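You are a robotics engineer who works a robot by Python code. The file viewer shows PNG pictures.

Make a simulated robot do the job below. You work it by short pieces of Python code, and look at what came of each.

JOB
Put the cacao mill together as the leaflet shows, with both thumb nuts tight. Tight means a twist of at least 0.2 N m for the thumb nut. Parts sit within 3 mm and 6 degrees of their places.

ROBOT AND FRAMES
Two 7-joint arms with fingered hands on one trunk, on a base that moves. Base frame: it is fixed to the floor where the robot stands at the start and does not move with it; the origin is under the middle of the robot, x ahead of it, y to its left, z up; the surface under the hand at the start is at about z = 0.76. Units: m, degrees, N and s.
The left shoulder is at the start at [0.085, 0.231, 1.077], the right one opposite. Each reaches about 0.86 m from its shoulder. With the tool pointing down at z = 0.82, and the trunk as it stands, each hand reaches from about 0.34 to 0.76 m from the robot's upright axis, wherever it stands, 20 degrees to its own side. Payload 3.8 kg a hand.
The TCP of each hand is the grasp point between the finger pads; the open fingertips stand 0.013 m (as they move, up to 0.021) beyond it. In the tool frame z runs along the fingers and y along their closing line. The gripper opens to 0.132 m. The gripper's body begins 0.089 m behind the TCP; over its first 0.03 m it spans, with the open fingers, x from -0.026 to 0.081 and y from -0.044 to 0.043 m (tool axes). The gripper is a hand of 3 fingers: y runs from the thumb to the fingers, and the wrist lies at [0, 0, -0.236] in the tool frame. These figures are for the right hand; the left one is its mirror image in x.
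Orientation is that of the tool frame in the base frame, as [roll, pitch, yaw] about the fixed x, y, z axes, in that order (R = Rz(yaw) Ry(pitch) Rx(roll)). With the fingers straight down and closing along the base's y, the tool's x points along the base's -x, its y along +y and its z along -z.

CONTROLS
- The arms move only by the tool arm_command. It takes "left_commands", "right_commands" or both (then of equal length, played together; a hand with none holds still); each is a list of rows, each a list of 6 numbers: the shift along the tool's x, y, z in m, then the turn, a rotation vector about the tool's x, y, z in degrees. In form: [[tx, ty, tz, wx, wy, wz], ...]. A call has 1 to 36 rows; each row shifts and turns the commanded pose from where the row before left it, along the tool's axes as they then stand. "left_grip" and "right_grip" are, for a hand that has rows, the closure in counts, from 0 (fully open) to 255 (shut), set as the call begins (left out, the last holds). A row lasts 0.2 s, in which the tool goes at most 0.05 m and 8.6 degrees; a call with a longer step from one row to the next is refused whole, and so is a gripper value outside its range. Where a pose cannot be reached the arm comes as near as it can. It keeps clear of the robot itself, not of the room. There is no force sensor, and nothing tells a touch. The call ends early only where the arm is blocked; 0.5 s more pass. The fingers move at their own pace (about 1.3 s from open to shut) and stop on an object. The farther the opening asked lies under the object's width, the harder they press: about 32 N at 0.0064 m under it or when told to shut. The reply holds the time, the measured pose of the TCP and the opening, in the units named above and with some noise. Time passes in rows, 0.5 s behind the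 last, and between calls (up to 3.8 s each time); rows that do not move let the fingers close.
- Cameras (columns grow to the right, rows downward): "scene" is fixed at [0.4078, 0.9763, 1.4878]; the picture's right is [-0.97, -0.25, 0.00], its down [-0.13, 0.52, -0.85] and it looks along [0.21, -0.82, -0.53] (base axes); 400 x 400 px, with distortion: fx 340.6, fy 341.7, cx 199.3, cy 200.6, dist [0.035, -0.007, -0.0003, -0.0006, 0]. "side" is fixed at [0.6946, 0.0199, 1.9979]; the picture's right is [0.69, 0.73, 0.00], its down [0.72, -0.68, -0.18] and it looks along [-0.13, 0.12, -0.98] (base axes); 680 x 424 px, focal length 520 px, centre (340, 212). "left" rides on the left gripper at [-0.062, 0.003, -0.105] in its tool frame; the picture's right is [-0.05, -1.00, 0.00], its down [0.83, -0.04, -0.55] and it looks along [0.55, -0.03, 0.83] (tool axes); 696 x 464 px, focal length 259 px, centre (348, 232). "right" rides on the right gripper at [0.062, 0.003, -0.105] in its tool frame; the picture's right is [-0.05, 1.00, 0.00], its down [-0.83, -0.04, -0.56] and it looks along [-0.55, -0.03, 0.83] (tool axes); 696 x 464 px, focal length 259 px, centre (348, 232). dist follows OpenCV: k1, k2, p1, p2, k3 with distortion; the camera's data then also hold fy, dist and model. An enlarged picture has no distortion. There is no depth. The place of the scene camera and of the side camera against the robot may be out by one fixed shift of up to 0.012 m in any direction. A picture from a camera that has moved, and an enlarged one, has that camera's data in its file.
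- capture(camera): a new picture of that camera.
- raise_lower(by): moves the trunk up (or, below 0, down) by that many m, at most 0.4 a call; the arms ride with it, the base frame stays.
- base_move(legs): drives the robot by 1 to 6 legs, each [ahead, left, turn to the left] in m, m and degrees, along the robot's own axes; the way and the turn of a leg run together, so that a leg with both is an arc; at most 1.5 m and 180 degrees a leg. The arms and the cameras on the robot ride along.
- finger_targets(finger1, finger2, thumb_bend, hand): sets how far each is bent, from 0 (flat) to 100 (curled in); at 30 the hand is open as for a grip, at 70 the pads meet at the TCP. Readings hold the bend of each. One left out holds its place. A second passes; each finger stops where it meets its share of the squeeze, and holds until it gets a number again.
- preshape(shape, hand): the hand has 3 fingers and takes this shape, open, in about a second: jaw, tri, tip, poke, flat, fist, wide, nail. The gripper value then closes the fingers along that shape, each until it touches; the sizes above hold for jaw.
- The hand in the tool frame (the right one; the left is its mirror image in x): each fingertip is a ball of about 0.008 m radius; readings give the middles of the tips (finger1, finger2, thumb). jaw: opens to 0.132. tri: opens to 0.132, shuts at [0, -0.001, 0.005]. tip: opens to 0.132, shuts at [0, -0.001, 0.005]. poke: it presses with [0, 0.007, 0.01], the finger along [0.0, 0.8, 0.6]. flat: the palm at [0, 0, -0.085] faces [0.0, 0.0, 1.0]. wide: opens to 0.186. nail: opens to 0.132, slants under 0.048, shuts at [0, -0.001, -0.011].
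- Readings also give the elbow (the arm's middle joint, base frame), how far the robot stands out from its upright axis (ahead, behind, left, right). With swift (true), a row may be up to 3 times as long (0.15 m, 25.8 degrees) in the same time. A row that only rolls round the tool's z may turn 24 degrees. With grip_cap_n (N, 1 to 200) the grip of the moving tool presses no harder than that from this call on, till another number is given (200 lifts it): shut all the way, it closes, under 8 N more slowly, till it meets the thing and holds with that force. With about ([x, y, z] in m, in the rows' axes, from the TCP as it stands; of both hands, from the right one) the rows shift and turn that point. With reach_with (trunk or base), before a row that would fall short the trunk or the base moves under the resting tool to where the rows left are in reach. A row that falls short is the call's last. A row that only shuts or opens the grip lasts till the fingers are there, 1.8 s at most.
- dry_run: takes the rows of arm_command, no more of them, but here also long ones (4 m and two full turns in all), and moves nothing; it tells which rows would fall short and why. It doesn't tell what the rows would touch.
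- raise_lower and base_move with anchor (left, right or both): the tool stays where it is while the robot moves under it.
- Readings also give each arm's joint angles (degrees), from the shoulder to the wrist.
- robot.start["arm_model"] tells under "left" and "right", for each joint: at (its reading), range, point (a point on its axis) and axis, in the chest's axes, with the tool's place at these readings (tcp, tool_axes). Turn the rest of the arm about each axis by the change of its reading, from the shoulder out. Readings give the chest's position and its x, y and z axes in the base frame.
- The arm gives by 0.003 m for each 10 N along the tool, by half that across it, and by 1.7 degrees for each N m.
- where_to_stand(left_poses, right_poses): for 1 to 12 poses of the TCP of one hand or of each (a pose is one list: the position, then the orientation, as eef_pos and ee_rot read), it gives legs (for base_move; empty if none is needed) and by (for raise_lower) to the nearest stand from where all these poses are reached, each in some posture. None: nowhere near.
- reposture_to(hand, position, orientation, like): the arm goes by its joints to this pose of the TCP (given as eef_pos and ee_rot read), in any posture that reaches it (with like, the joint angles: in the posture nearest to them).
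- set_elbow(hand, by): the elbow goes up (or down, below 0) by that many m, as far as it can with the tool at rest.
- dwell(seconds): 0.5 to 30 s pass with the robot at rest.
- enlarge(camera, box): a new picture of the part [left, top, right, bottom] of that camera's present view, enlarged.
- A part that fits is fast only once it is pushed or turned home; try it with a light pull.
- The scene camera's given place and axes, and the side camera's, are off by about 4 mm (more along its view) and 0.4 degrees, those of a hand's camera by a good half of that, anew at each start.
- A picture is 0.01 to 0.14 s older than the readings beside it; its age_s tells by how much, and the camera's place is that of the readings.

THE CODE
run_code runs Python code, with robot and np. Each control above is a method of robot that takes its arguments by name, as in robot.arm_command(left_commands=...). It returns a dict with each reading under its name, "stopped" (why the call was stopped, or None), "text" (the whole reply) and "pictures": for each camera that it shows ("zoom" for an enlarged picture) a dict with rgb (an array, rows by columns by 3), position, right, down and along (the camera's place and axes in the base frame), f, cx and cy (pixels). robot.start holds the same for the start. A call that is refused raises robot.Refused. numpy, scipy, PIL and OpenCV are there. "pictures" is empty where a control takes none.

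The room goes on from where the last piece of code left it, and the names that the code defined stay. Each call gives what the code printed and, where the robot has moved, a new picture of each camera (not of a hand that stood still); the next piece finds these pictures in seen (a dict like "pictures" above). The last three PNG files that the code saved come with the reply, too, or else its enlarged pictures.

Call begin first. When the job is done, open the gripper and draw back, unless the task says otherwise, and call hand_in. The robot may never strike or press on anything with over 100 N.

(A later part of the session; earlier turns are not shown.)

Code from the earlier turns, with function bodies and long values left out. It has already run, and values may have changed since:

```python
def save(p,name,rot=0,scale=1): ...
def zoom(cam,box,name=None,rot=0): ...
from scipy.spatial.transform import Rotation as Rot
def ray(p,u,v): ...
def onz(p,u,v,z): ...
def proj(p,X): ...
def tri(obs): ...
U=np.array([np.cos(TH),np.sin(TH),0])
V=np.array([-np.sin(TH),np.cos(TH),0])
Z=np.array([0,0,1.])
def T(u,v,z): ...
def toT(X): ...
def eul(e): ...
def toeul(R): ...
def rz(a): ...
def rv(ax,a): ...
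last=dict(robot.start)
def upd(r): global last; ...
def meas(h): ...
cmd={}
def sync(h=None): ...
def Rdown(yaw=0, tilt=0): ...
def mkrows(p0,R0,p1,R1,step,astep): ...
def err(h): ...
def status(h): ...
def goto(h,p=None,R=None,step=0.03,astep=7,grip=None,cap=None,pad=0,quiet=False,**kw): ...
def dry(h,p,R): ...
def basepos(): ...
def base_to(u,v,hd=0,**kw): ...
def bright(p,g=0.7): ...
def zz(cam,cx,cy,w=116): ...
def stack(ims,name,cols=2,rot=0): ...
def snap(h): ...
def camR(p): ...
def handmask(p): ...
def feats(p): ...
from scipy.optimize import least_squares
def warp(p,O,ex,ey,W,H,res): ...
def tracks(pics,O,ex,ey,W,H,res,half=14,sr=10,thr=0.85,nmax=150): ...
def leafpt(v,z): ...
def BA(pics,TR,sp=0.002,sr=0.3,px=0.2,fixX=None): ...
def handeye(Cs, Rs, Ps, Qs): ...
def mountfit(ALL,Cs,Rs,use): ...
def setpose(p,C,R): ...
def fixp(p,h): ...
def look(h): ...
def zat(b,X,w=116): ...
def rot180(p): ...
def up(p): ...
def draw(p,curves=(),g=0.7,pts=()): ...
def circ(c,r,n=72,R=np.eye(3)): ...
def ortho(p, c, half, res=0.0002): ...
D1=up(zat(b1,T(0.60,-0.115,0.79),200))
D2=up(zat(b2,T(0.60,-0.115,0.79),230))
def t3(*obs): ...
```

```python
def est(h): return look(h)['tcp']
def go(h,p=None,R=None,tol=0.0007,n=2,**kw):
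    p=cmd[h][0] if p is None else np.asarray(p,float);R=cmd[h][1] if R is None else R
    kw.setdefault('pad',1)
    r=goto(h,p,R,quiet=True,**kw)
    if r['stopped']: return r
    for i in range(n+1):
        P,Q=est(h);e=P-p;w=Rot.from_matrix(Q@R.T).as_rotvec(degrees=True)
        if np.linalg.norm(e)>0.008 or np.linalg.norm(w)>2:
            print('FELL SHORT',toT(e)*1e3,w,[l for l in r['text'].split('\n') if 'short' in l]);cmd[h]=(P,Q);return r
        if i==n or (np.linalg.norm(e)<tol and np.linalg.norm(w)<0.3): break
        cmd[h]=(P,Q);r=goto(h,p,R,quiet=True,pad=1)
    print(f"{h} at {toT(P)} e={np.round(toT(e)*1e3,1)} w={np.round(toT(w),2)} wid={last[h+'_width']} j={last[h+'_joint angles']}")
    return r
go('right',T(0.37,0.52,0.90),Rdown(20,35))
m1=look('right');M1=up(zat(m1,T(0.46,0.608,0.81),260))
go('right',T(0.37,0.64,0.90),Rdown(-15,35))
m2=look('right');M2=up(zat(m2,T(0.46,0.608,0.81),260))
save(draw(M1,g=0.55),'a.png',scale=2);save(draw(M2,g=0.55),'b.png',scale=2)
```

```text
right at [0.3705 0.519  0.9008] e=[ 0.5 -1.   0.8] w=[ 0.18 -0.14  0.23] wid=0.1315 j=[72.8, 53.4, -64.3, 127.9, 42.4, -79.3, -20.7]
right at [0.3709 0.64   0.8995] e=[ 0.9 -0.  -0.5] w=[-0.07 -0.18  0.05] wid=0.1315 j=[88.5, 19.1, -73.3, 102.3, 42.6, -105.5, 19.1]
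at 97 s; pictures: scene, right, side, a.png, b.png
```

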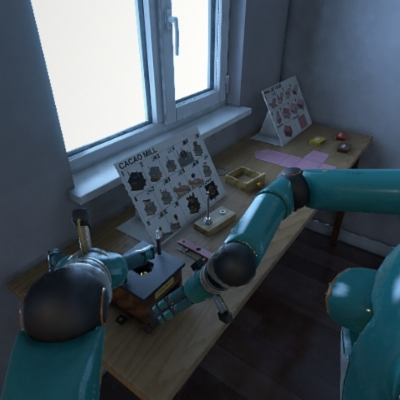

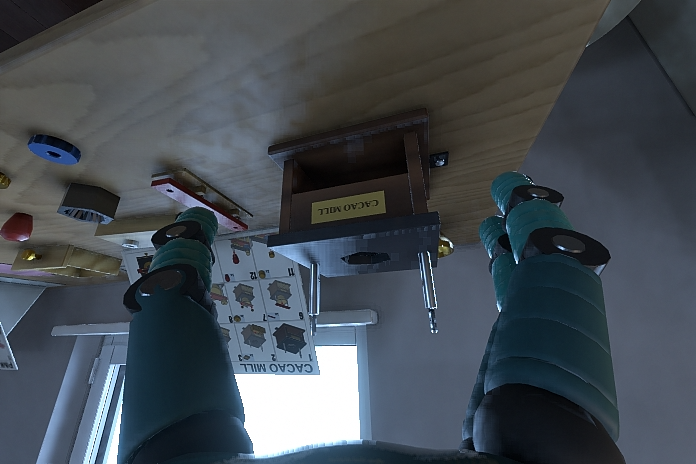

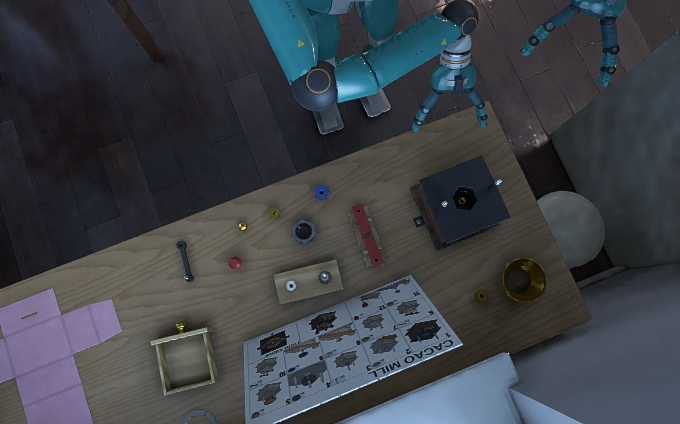

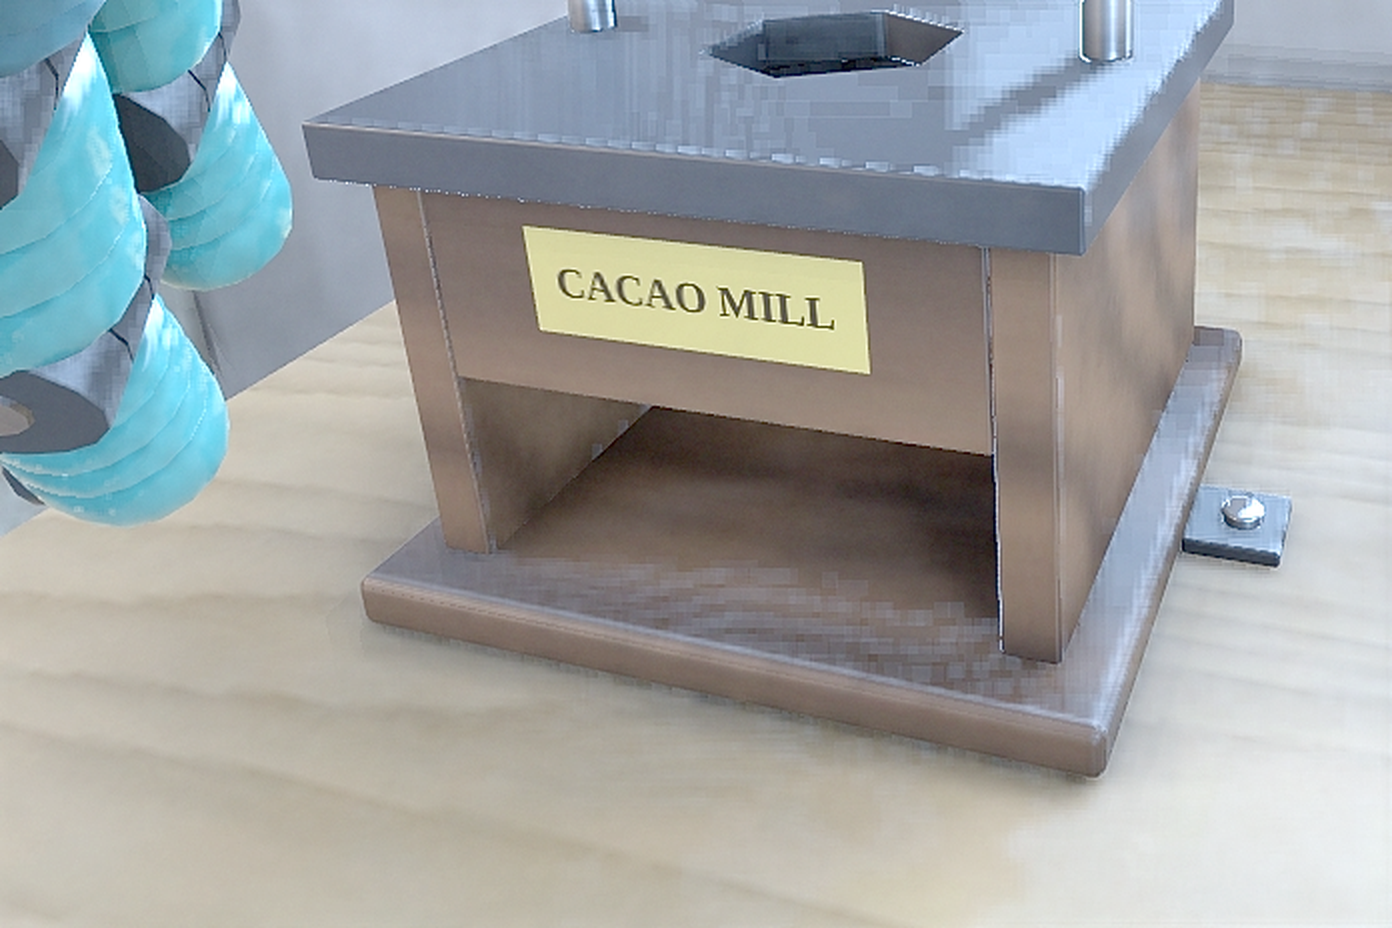

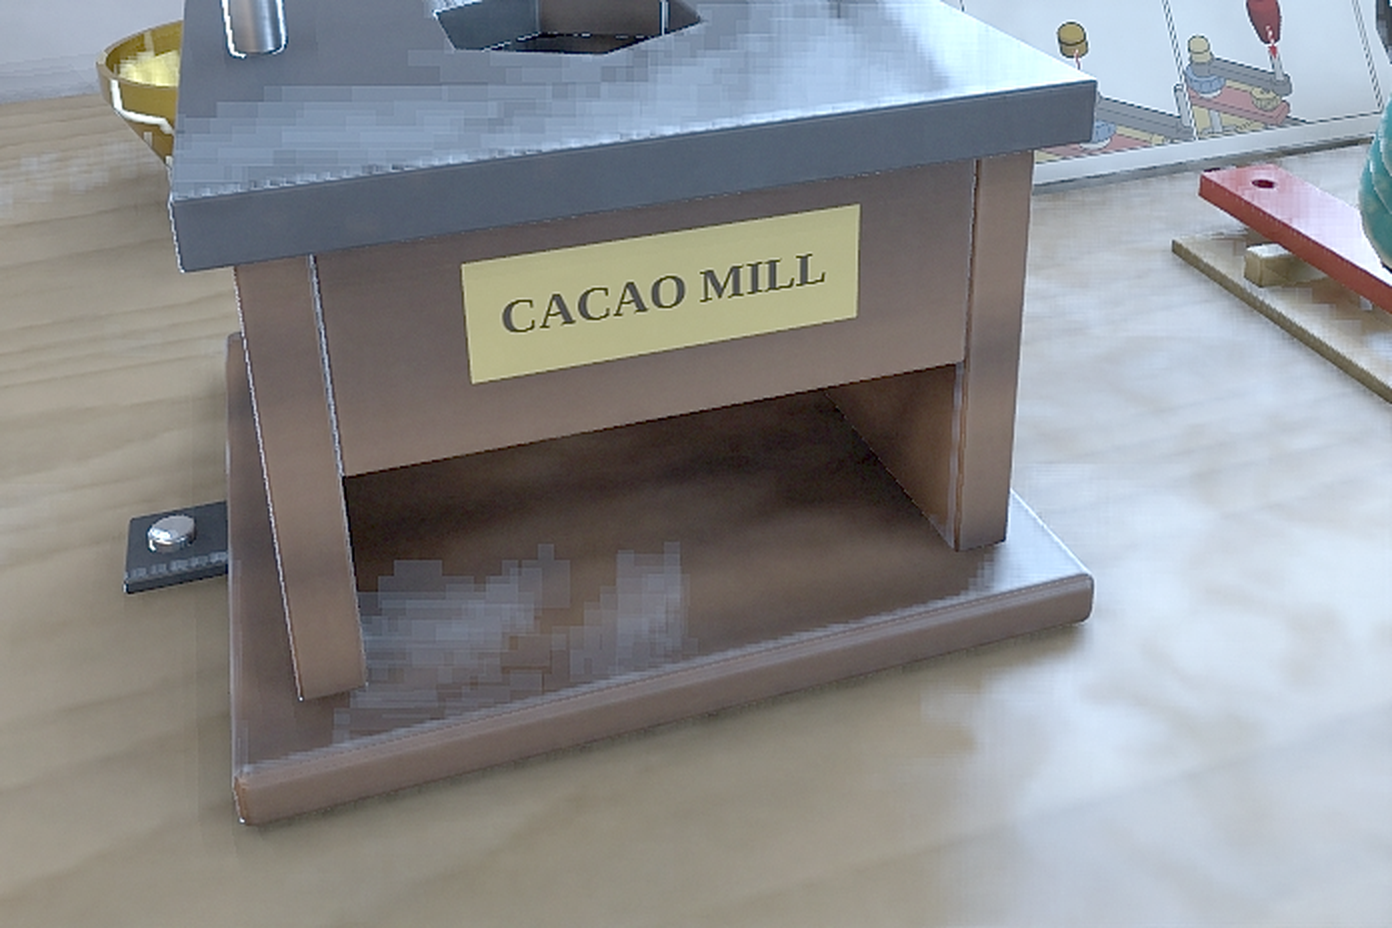

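```python
h2=lambda a:((a[0]+.5)/2-.5,(a[1]+.5)/2-.5)
for n,a,b in [('label tl',(523,226),(461,265)),('label tr',(862,262),(860,204)),('label bl',(540,330),(473,384)),('label br',(871,374),(857,317)),
 ('open tl',(460,377),(345,477)),('open tr',(994,456),(961,363)),('open bl',(492,553),(365,686)),('open br',(1001,652),(957,551)),
 ('wall bl',(446,546),(301,700)),('wall br',(1061,663),(1006,541)),('plate tl',(303,124),(170,198)),('plate tr',(1085,188),(1097,80)),('plate bl',(314,178),(183,272)),('plate br',(1084,255),(1092,142))]:
    print(n,t3((M1,*h2(a)),(M2,*h2(b))))
go('right',T(0.40,0.56,1.06),Rdown(10,20),step=0.04)
base_to(0.04,0.60)
go('right',T(0.545,0.60,1.04),Rdown(0,0))
m3=look('right');M3=up(zat(m3,T(0.53,0.608,0.90),300))
l3=look('left');L3=up(zat(l3,T(0.53,0.608,0.90),140))
save(draw(M3,g=0.5),'a.png',scale=2);save(draw(L3,g=0.55),'b.png',scale=2)
```

```text
label tl (array([0.4681, 0.6445, 0.8507]), [0.0003, 0.0003])
label tr (array([0.4673, 0.5741, 0.851 ]), [0.0004, 0.0004])
label bl (array([0.4677, 0.6443, 0.8288]), [0.0004, 0.0004])
label br (array([0.4676, 0.574 , 0.8287]), [0.0004, 0.0004])
open tl (array([0.469 , 0.6669, 0.8146]), [0.0003, 0.0003])
open tr (array([0.4689, 0.5515, 0.8142]), [0.0005, 0.0005])
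open bl (array([0.4697, 0.6682, 0.7704]), [0.0005, 0.0005])
open br (array([0.4673, 0.5509, 0.772 ]), [0.0005, 0.0005])
wall bl (array([0.4689, 0.6794, 0.771 ]), [0.0003, 0.0003])
wall br (array([0.4682, 0.5393, 0.7711]), [0.0007, 0.0007])
plate tl (array([0.4626, 0.6864, 0.8705]), [0.0002, 0.0002])
plate tr (array([0.4612, 0.5323, 0.8707]), [0.0005, 0.0005])
plate bl (array([0.4621, 0.6863, 0.8592]), [0.0003, 0.0003])
plate br (array([0.4609, 0.5324, 0.8593]), [0.0005, 0.0005])
right at [0.3991 0.5605 1.0597] e=[-0.9  0.5 -0.3] w=[ 0.02 -0.1  -0.13] wid=0.1315 j=[98.9, 42.7, -55.6, 104.1, 77.2, -99.5, -21.0]
base [ 0.041  0.596 -0.5  ] None
right at [0.5439 0.6009 1.0406] e=[-1.1  0.9  0.6] w=[0.45 0.11 0.47] wid=0.1315 j=[106.2, 31.0, -63.5, 76.0, 93.3, -101.5, -22.6]
at 104 s; pictures: scene, right, left, side, a.png, b.png
```

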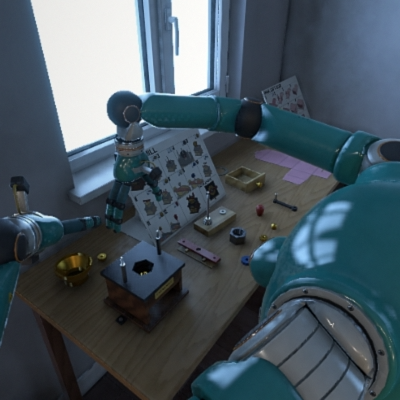

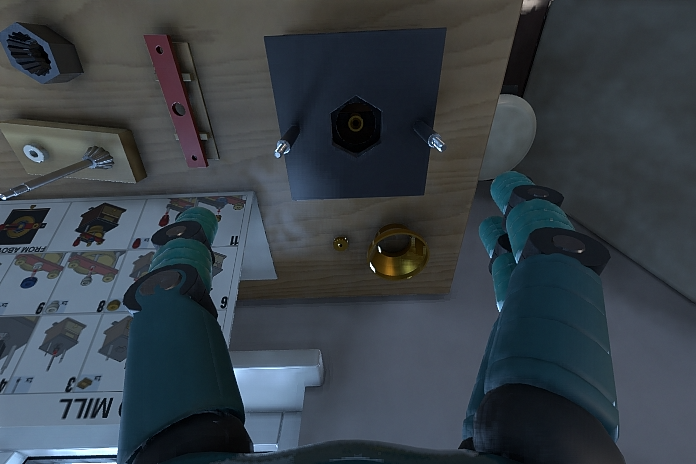

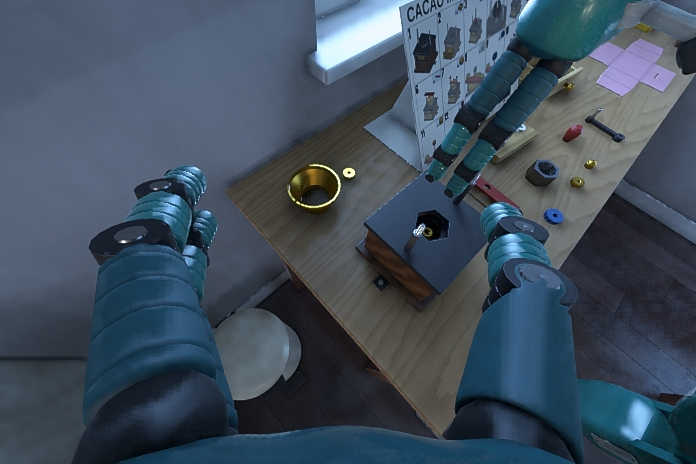

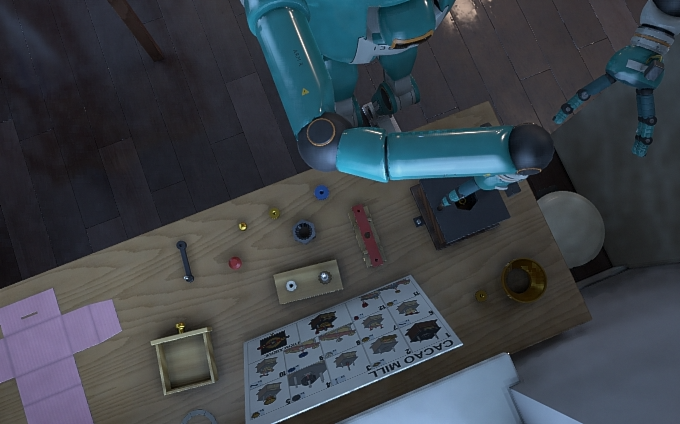

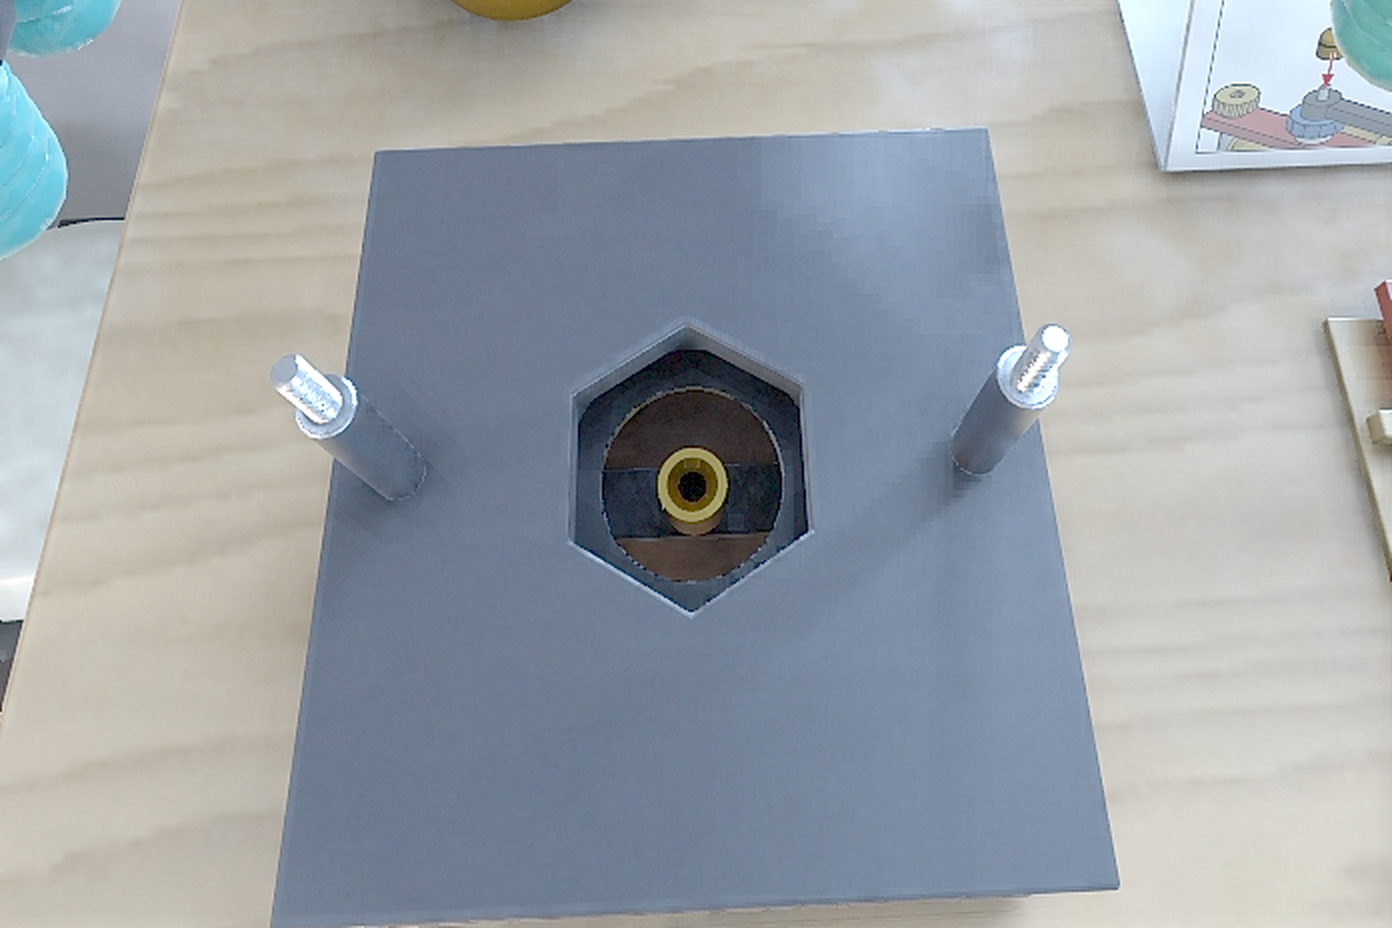

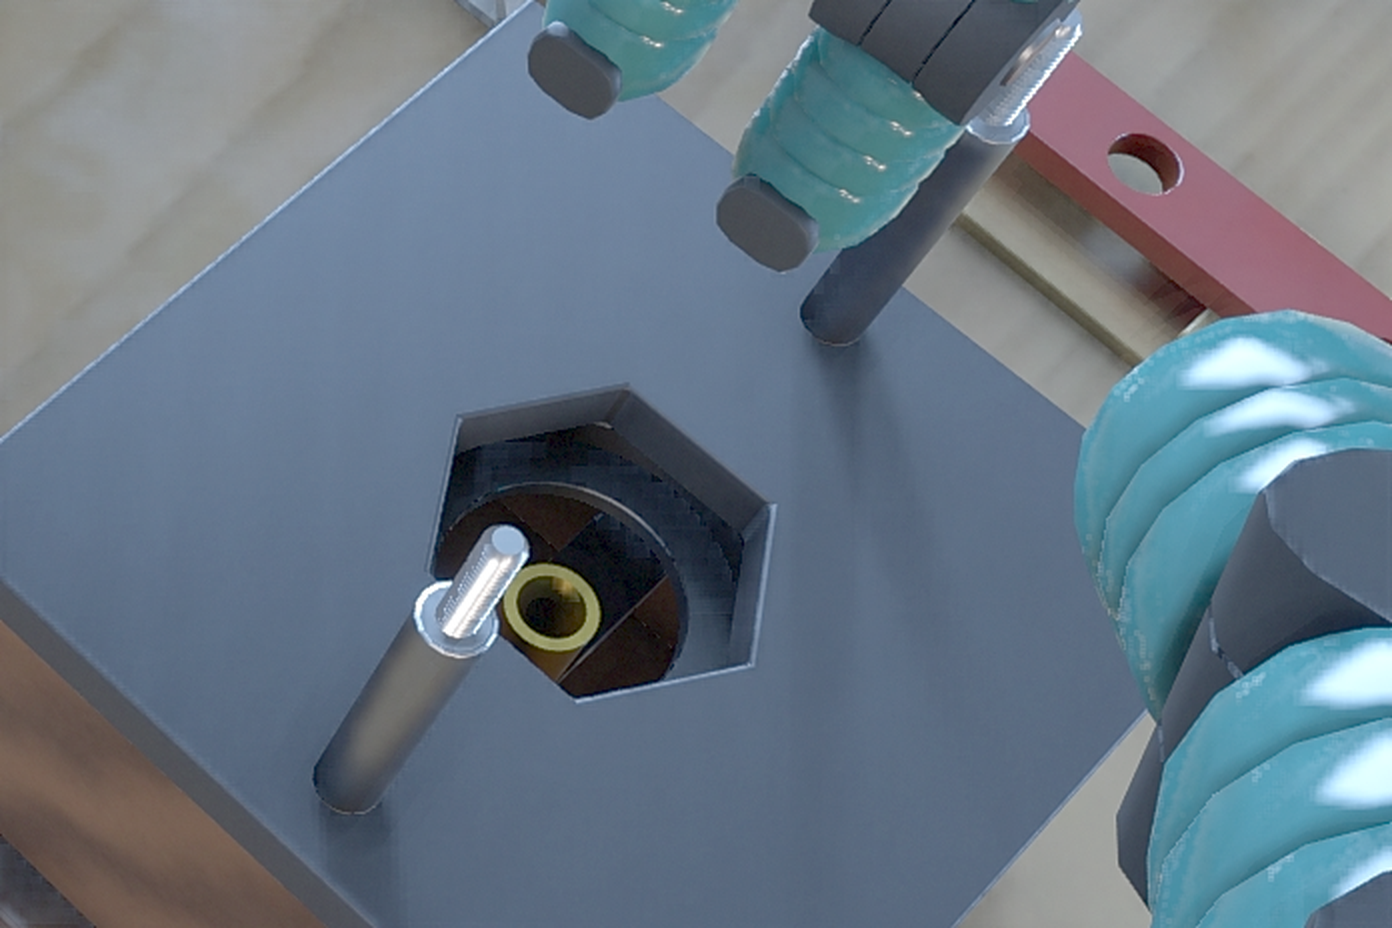

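```python
for n,a,b in [('hex far',(686,319),(457,415)),('hex far right',(804,384),(628,383)),('hex near right',(815,533),(777,504)),('hex near',(691,618),(754,666)),('hex near left',(567,543),(577,703)),('bearing',(692,485),(552,607)),('studL top',(286,373),(508,541)),('studL sh',(326,406),(456,618)),('studR sh',(1028,377),(999,120))]:
    print(n,t3((M3,*h2(a)),(L3,*h2(b))))
for n,a in [('far l',(375,151)),('far r',(988,128)),('near r',(1120,888)),('hex fl',(571,393))]: print(n,toT(onz(M3,*h2(a),0.8707)))
```

```text
hex far (array([0.5661, 0.6097, 0.8726]), [0.0005, 0.0005])
hex far right (array([0.5508, 0.5838, 0.8723]), [0.0002, 0.0002])
hex near right (array([0.5204, 0.5838, 0.8723]), [0.0002, 0.0002])
hex near (array([0.5057, 0.61  , 0.8724]), [0.0003, 0.0003])
hex near left (array([0.5206, 0.6354, 0.8721]), [0.0003, 0.0003])
bearing (array([0.5356, 0.6098, 0.8476]), [0.0001, 0.0001])
studL top (array([0.536 , 0.6715, 0.9499]), [0.0, 0.0])
studL sh (array([0.5362, 0.6714, 0.928 ]), [0.0001, 0.0001])
studR sh (array([0.5348, 0.5481, 0.9283]), [0.0011, 0.0011])
far l [0.6131 0.6864 0.8707]
far r [0.6126 0.5325 0.8707]
near r [0.4593 0.5331 0.8707]
hex fl [0.5517 0.6356 0.8707]
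at 104 s; pictures: none, as the robot has not moved
```

```python
from scipy.ndimage import map_coordinates,gaussian_filter
def seg(a,b,n=20,m=0.08):
    t=np.linspace(m,1-m,n)[:,None];return np.asarray(a)*(1-t)+np.asarray(b)*t
def edgefit(pics,model,x0,srs=(10,6,4,3),prior=None,sig=1.0,verbose=True):
    # model(x,p) -> list of curves (Nx3) seen in picture p
    x=np.array(x0,float);x0=x.copy()
    ims=[np.stack([gaussian_filter(bright(p,0.6)[...,c].astype(float),sig) for c in range(3)]) for p in pics]
    for sr in srs:
        obs=[]
        for p,im in zip(pics,ims):
            cs=[proj(p,c) for c in model(x,p)]
            q=np.vstack(cs);t=np.vstack([np.gradient(c,axis=0) for c in cs]);n=np.c_[-t[:,1],t[:,0]];n/=np.linalg.norm(n,axis=1)[:,None]+1e-12
            s=np.arange(-sr-1,sr+1.01,0.5);S=q[:,None]+s[None,:,None]*n[:,None]
            v=np.stack([map_coordinates(im[c],[S[...,1],S[...,0]],order=1,mode='nearest') for c in range(3)])
            g=np.linalg.norm(v[...,2:]-v[...,:-2],axis=0);ss=s[1:-1]
            gw=g*np.exp(-0.5*(ss/(sr*1.0))**2)
            k=np.clip(gw.argmax(1),1,len(ss)-2);i=np.arange(len(k))
            a,b,c=g[i,k-1],g[i,k],g[i,k+1];den=a-2*b+c
            d=np.clip(np.where(den<-1e-6,0.5*(a-c)/np.minimum(den,-1e-6),0),-1,1)
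            H,W=im.shape[1:];ok=(b>1.5)&(b>=a)&(b>=c)&(q[:,0]>3)&(q[:,0]<W-4)&(q[:,1]>3)&(q[:,1]<H-4)
            obs.append((q+(ss[k]+0.5*d)[:,None]*n,n,ok*np.minimum(1,b/5)))
        def res(y):
            o=[w*np.sum((np.vstack([proj(p,c) for c in model(y,p)])-e)*n,1) for p,(e,n,w) in zip(pics,obs)]
            if prior is not None: o.append((y-x0)/np.array(prior))
            return np.concatenate(o)
        s=least_squares(res,x,loss='cauchy',f_scale=max(0.7,sr/4),x_scale='jac');x=s.x
    if verbose: print('fit',x,'med px',np.round(np.median(abs(s.fun)),2),'inl',np.round(np.mean(abs(s.fun)<1),2))
    return x
go('right',T(0.53,0.42,1.05),Rdown(0,10),step=0.04)
base_to(0.04,0.14)
DY=-8.3
DC=T(0.5819,-0.0961,0.80)   # middle of the panel's back, at wall-top height
dfw=rz(DY)@U
go('right',DC+dfw*0.0+Z*0.09,Rdown(DY,15))
b=look('right');D3=up(zat(b,DC+0.04*dfw,330))
def drawer_model(x,p):
    u,v,z,yw,w,L=x;R=rz(yw);f=R@U;l=R@V;c=T(u,v,z)
    return [seg(c+l*w/2,c+l*w/2+f*L),seg(c-l*w/2,c-l*w/2+f*L),seg(c+l*w/2+f*L,c-l*w/2+f*L),seg(c+l*w/2+Z*0.006,c-l*w/2+Z*0.006)]
x0=[0.5819,-0.0961,0.799,DY,0.115,0.111]
xd=edgefit([D1,D2,D3],drawer_model,x0,prior=[.01,.01,.01,5,.01,.01])
stack([draw(p,drawer_model(xd,p)) for p in(D1,D2,D3)],'a.png')
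```

```text
right at [0.5288 0.4193 1.0505] e=[-1.2 -0.7  0.5] w=[ 0.22  0.03 -0.12] wid=0.1315 j=[95.6, 62.7, -57.6, 106.0, 90.8, -97.9, -25.8]
base [ 0.043  0.15  -0.5  ] None
right at [ 0.5824 -0.0964  0.8898] e=[ 0.5 -0.3 -0.2] w=[-0.    0.17  0.  ] wid=0.1315 j=[78.4, 64.1, -64.9, 101.0, 71.6, -79.1, -26.6]
fit [ 0.5825 -0.0955  0.7984 -8.5524  0.1147  0.1078] med px 0.22 inl 0.84
at 114 s; pictures: scene, right, left, side, a.png
```

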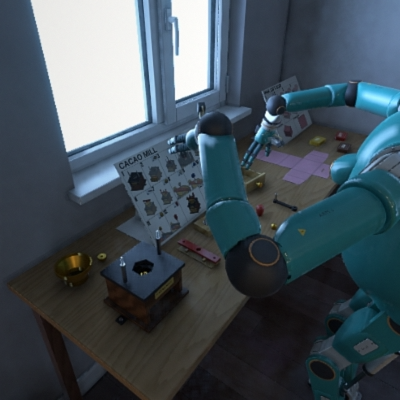

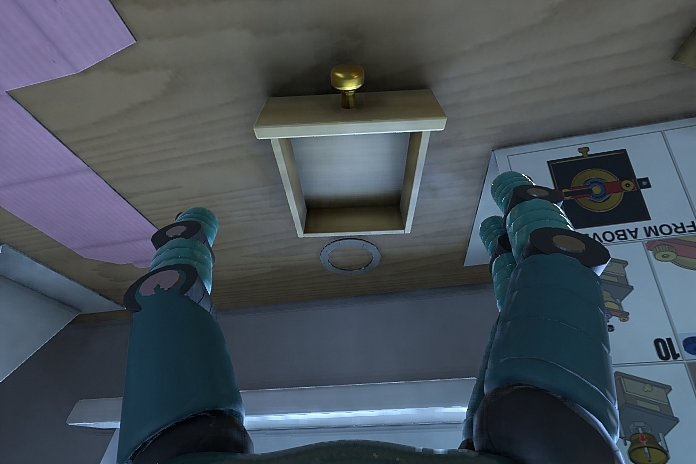

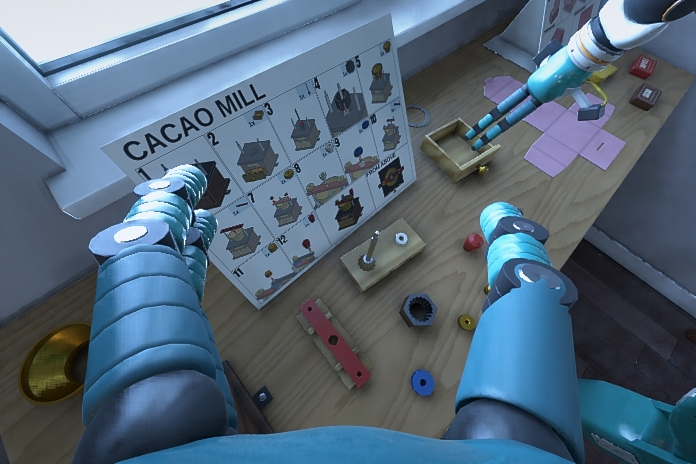

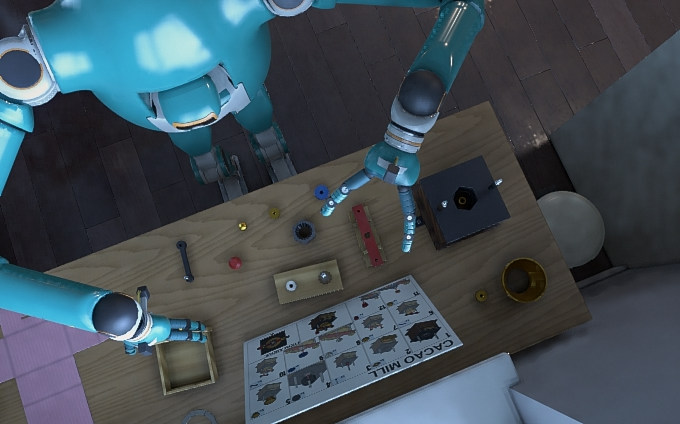

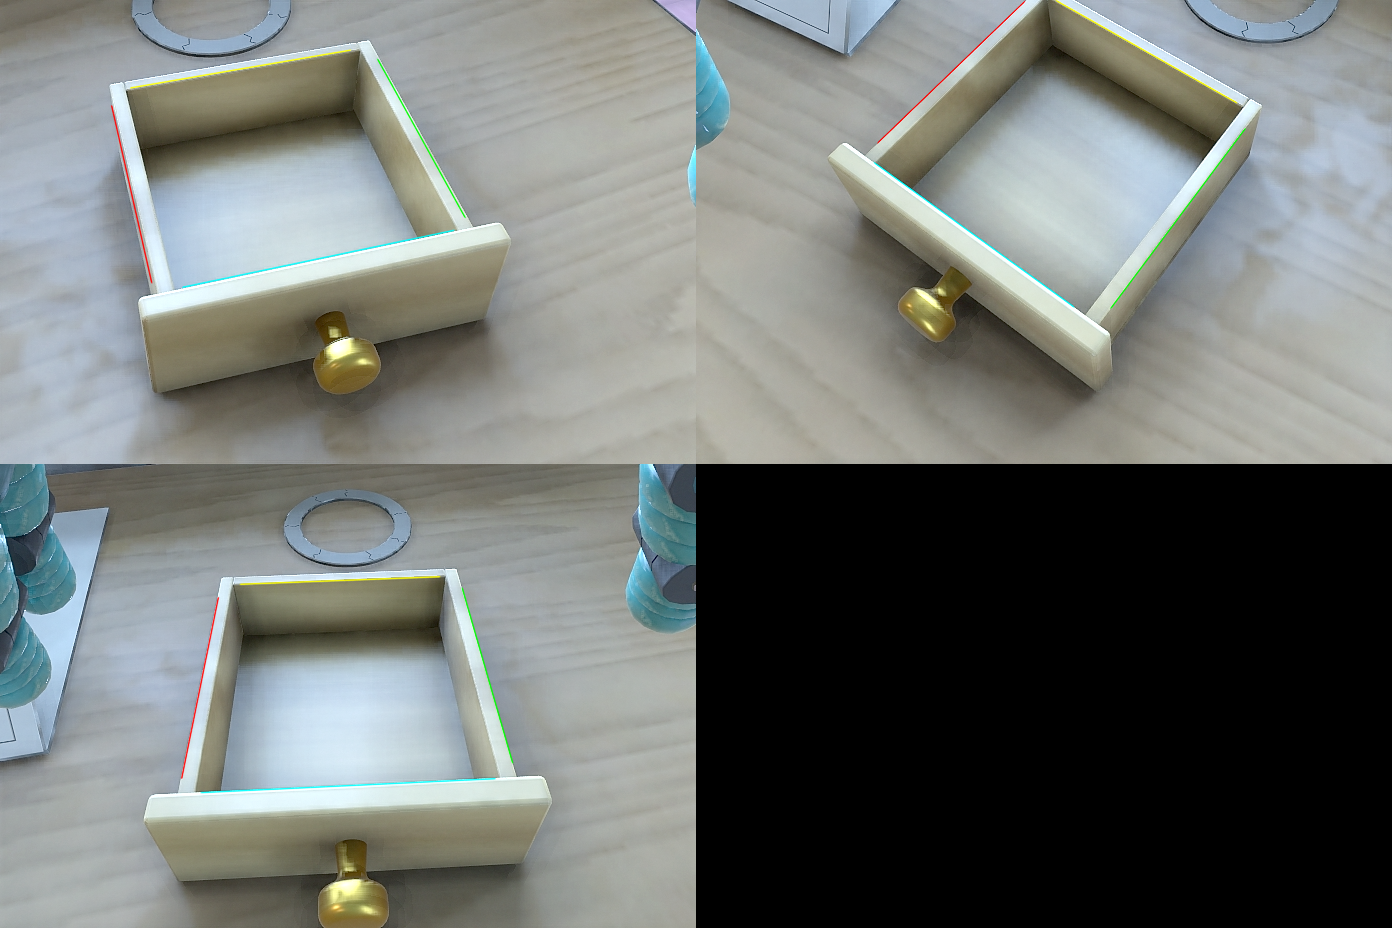

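```python
DY=xd[3];dfw=rz(DY)@U;DC=T(*xd[:3])
G=DC+dfw*0.030;G[2]=0.790
go('right',G+Z*0.04,Rdown(DY,15))
go('right',G,step=0.01)
def grip(h,g,cap=None,n=1):
    a={h+'_commands':[[0]*6]*n,h+'_grip':int(g)}
    if cap is not None:a['grip_cap_n']=cap
    r=upd(robot.arm_command(**a));print('grip',g,'w',r[h+'_width'],r[h+'_bend'],r[h+'_fingertips'],r['stopped']);return r
b=look('right');save(draw(up(b)),'a.png')
r=grip('right',255,15)
print(r['text'])
```

```text
right at [ 0.6125 -0.1003  0.8294] e=[ 0.3 -0.3 -0.6] w=[ 0.05  0.01 -0.27] wid=0.1315 j=[75.0, 57.9, -67.0, 90.2, 67.3, -73.3, -30.6]
FELL SHORT [ 0.8693 -0.513   9.8126] [-2.6953  1.1996 -0.217 ] []
grip 255 w 0.0673 [56.0, 58.0, 38.0] [[0.0124, 0.0313, 0.0056], [-0.0119, 0.0278, 0.0059], [-0.0004, -0.0766, -0.0008]] None
t: 121.5
left_eef_pos: [0.6335, 0.1401, 1.1211]
left_ee_rot: [-179.6, 60.1, 114.2]
left_width: 0.132
left_shape: jaw
left_bend: [30.0, 30.0, 30.0]
left_fingertips: [[-0.0113, 0.0735, 0.0052], [0.0118, 0.0743, 0.005], [-0.0003, -0.0752, 0.0033]]
left_joint angles: [40.7, 80.8, -5.1, 123.2, -89.0, 51.1, -85.2]
left_elbow: [0.428, 0.5751, 1.1277]
right_eef_pos: [0.5371, -0.3117, 0.8029]
right_ee_rot: [-177.2, 15.7, 151.1]
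right_width: 0.0673
right_shape: jaw
right_bend: [56.0, 58.0, 38.0]
right_fingertips: [[0.0124, 0.0313, 0.0056], [-0.0119, 0.0278, 0.0059], [-0.0004, -0.0766, -0.0008]]
right_joint angles: [73.8, 54.6, -68.8, 87.5, 63.0, -72.7, -29.8]
right_elbow: [0.2176, -0.3774, 1.0965]
right joints allow a turn about the tool's z of: [290.0, -140.0]
trunk travel left (down, up): [-0.457, 0.025]
robot x, y, heading: [0.0946, 0.1244, -21.7]
stands out: [0.602, 0.28, 0.619, 0.491]
chest position: [0.0938, 0.1254, 1.1614]
chest axes: [[0.9059, -0.3544, -0.2317], [0.3641, 0.9314, -0.0009], [0.2161, -0.0836, 0.9728]]
at 122 s; pictures: scene, right, side, a.png
```

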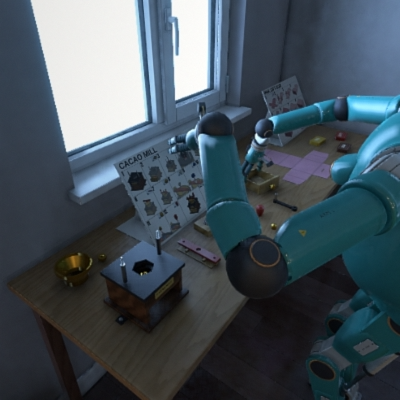

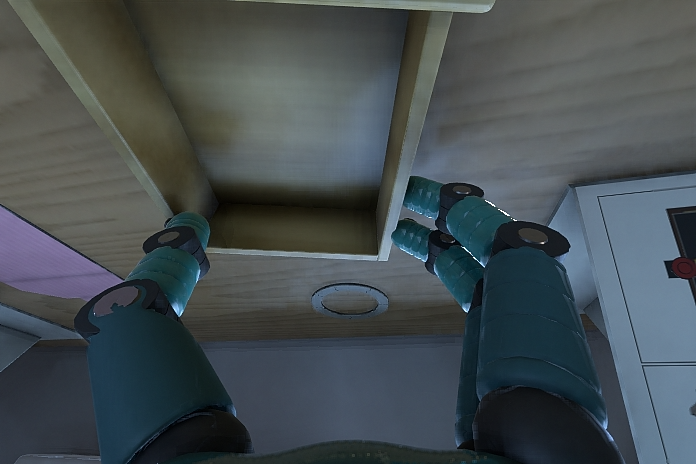

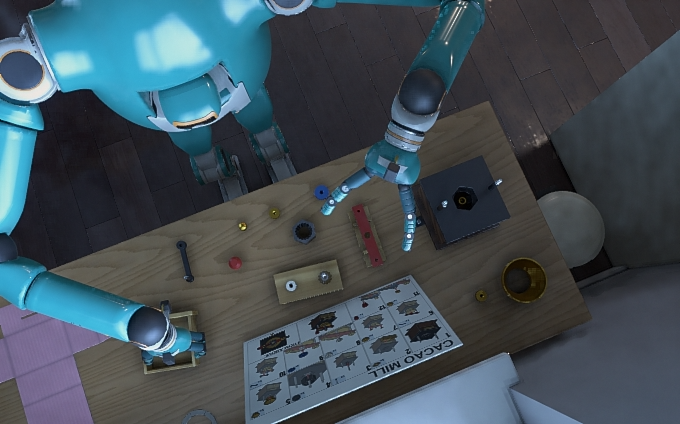

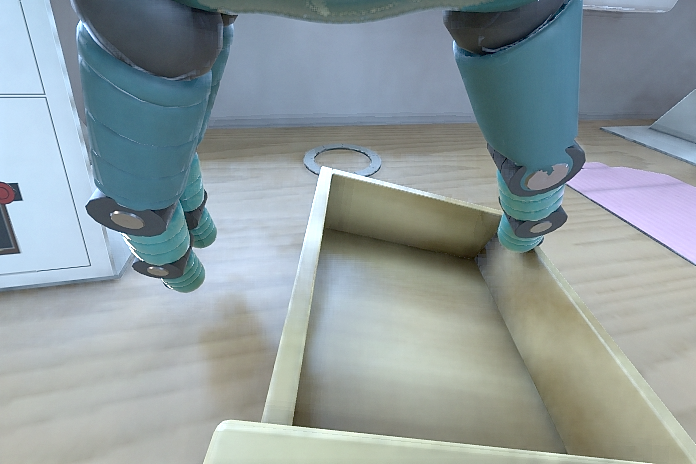

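```python
l=look('left');Lz=zat(l,T(0.58,-0.10,0.80),116)
sz=zz('side',175,345,150);cz=zz('scene',255,175,67)
save(draw(Lz),'a.png',scale=1.5);save(bright(sz),'b.png');save(bright(cz),'c.png',scale=1.5)
print(status('right'))
```

```text
right T=[ 0.6133 -0.0974  0.8029] err_mm=[0.2 3.  3.1] werr=[ 0.2 -0.5  0.2] w=0.0673 j=[73.8, 54.6, -68.8, 87.5, 63.0, -72.7, -29.8]
at 122 s; pictures: a.png, b.png, c.png
```

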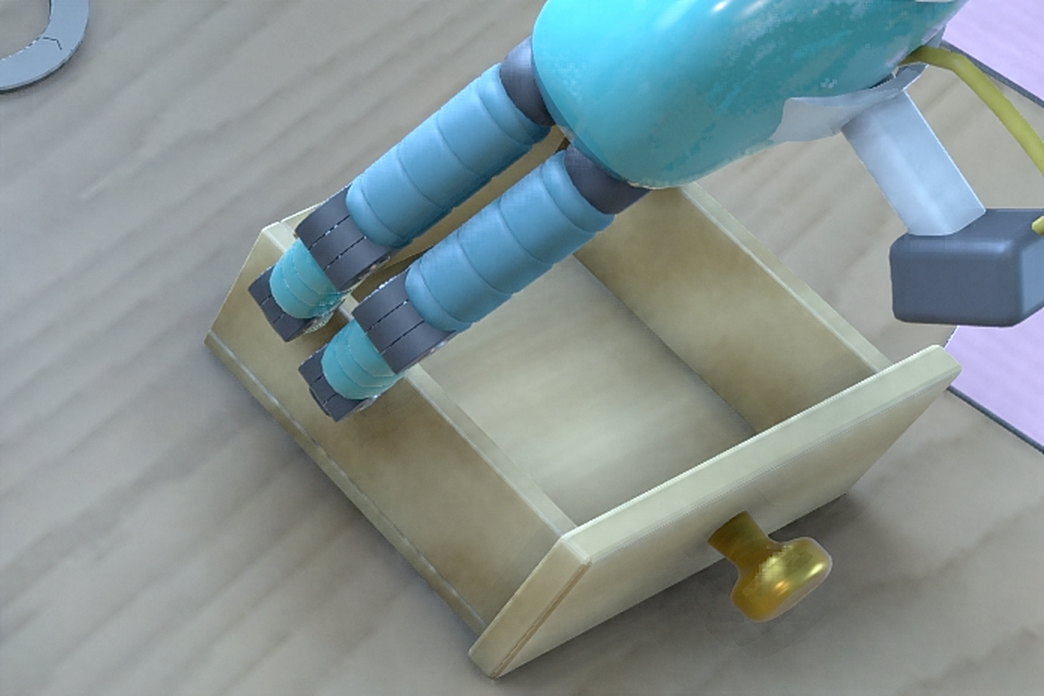

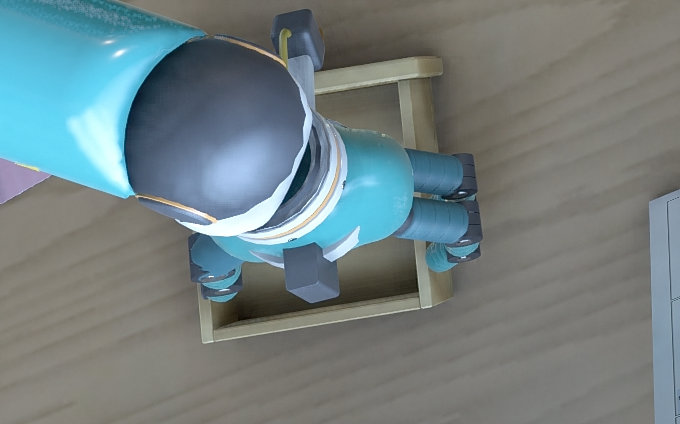

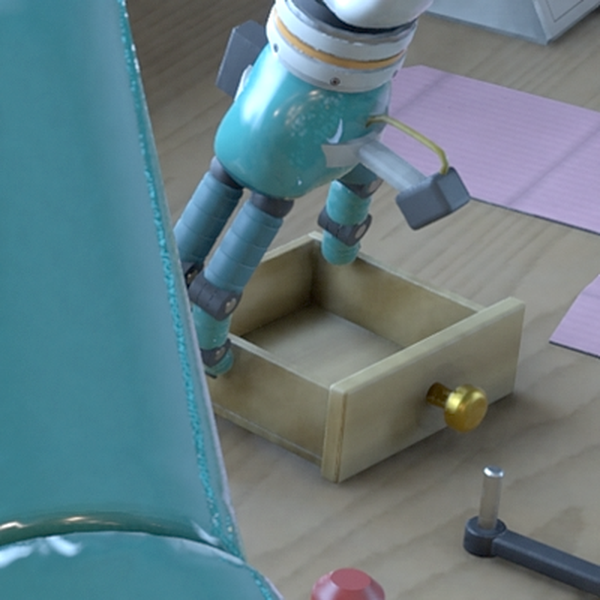

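```python
bfail=b
r=upd(robot.finger_targets(finger1=30,finger2=30,hand='right'));print(status('right'))
r=goto('right',cmd['right'][0]+Z*0.05,step=0.01)
grip('right',0)
cmd['right']=est('right')
go('right',T(0.56,-0.11,0.89),Rdown(DY,15))
b=look('right');D4=up(zat(b,T(0.58,-0.12,0.80),330))
stack([draw(up(bfail),drawer_model(xd,None)),draw(D4,drawer_model(xd,None))],'a.png')
```

```text
right T=[ 0.612  -0.0994  0.7902] err_mm=[-1.1  1.  -9.6] werr=[ 2.9 -0.1  0.4] w=0.1277 j=[71.9, 55.3, -68.1, 87.1, 64.2, -69.4, -31.1]
right T=[ 0.6121 -0.1026  0.8414] err_mm=[-1.  -2.1 -8.4] werr=[ 2.9 -0.2  0.4] w=0.1358 j=[76.1, 59.3, -67.3, 91.4, 68.5, -73.4, -30.9]
grip 0 w 0.1315 [30.0, 30.0, 30.0] [[0.0116, 0.074, 0.0052], [-0.0114, 0.0742, 0.0052], [0.0006, -0.0751, 0.0037]] None
right at [ 0.5603 -0.1104  0.8899] e=[ 0.3 -0.4 -0.1] w=[-0.16  0.11 -0.18] wid=0.1315 j=[76.6, 68.3, -64.2, 106.6, 71.5, -78.9, -24.6]
at 127 s; pictures: scene, right, side, a.png
```

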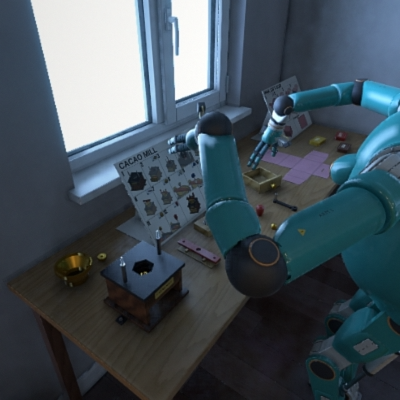

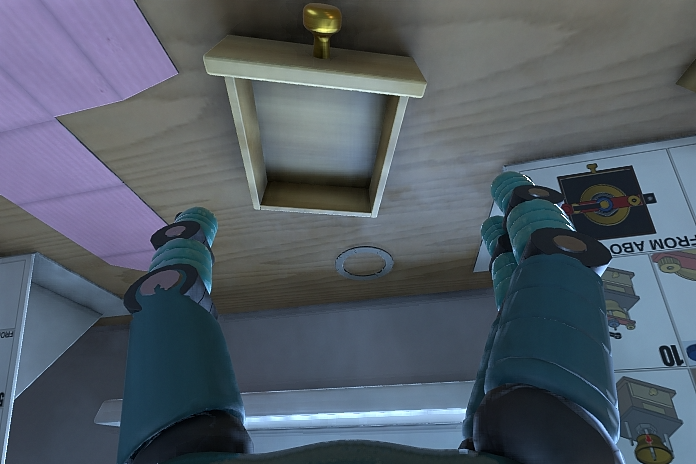

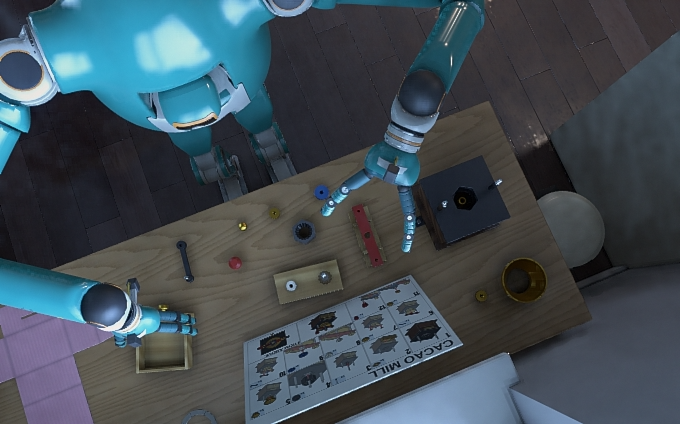

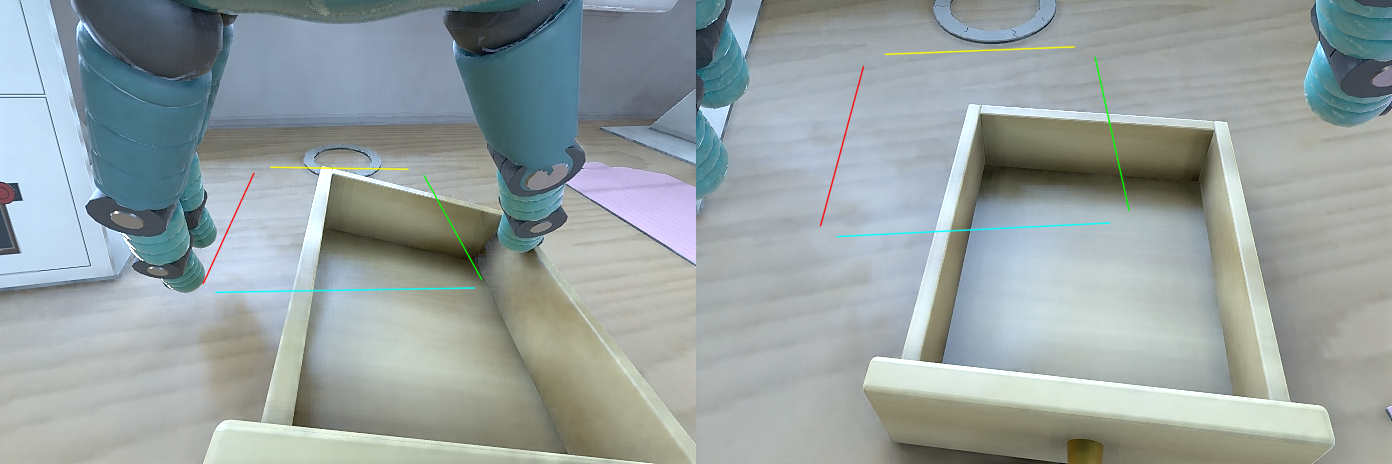

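```python
a=onz(D4,901-696,359,0.7984);c=onz(D4,1290-696,402,0.7984);e=onz(D4,968-696,104,0.7984);f=onz(D4,1227-696,122,0.7984)
print(toT(a),toT(c),toT(e),toT(f))
d=toT((e+f-a-c)/2);yw=np.degrees(np.arctan2(d[1],d[0]));m=toT((e+f)/2)-0.113*d/np.linalg.norm(d)
DL=0.1078
def dm(x,p): return drawer_model([x[0],x[1],0.7984,x[2],0.1147,DL],p)
xd2=edgefit([D4],dm,[m[0],m[1],yw],srs=(5,4,3))
DY=xd2[2];dfw=rz(DY)@U;DC=T(xd2[0],xd2[1],0.7984)
G=DC+dfw*0.032;G[2]=0.791
go('right',G+Z*0.035,Rdown(DY,12))
b=up(look('right'));stack([draw(D4,dm(xd2,None)),draw(b,dm(xd2,None))],'a.png')
```

```text
[ 0.5462 -0.0681  0.7984] [ 0.5117 -0.1772  0.7984] [ 0.6517 -0.1011  0.7984] [ 0.617  -0.2106  0.7984]
fit [  0.527   -0.122  -17.5493] med px 0.08 inl 1.0
right at [ 0.5569 -0.1317  0.8261] e=[-0.6 -0.   0.1] w=[ 0.09  0.02 -0.14] wid=0.1315 j=[70.7, 65.8, -65.8, 100.9, 68.5, -75.4, -19.4]
at 130 s; pictures: scene, right, side, a.png
```

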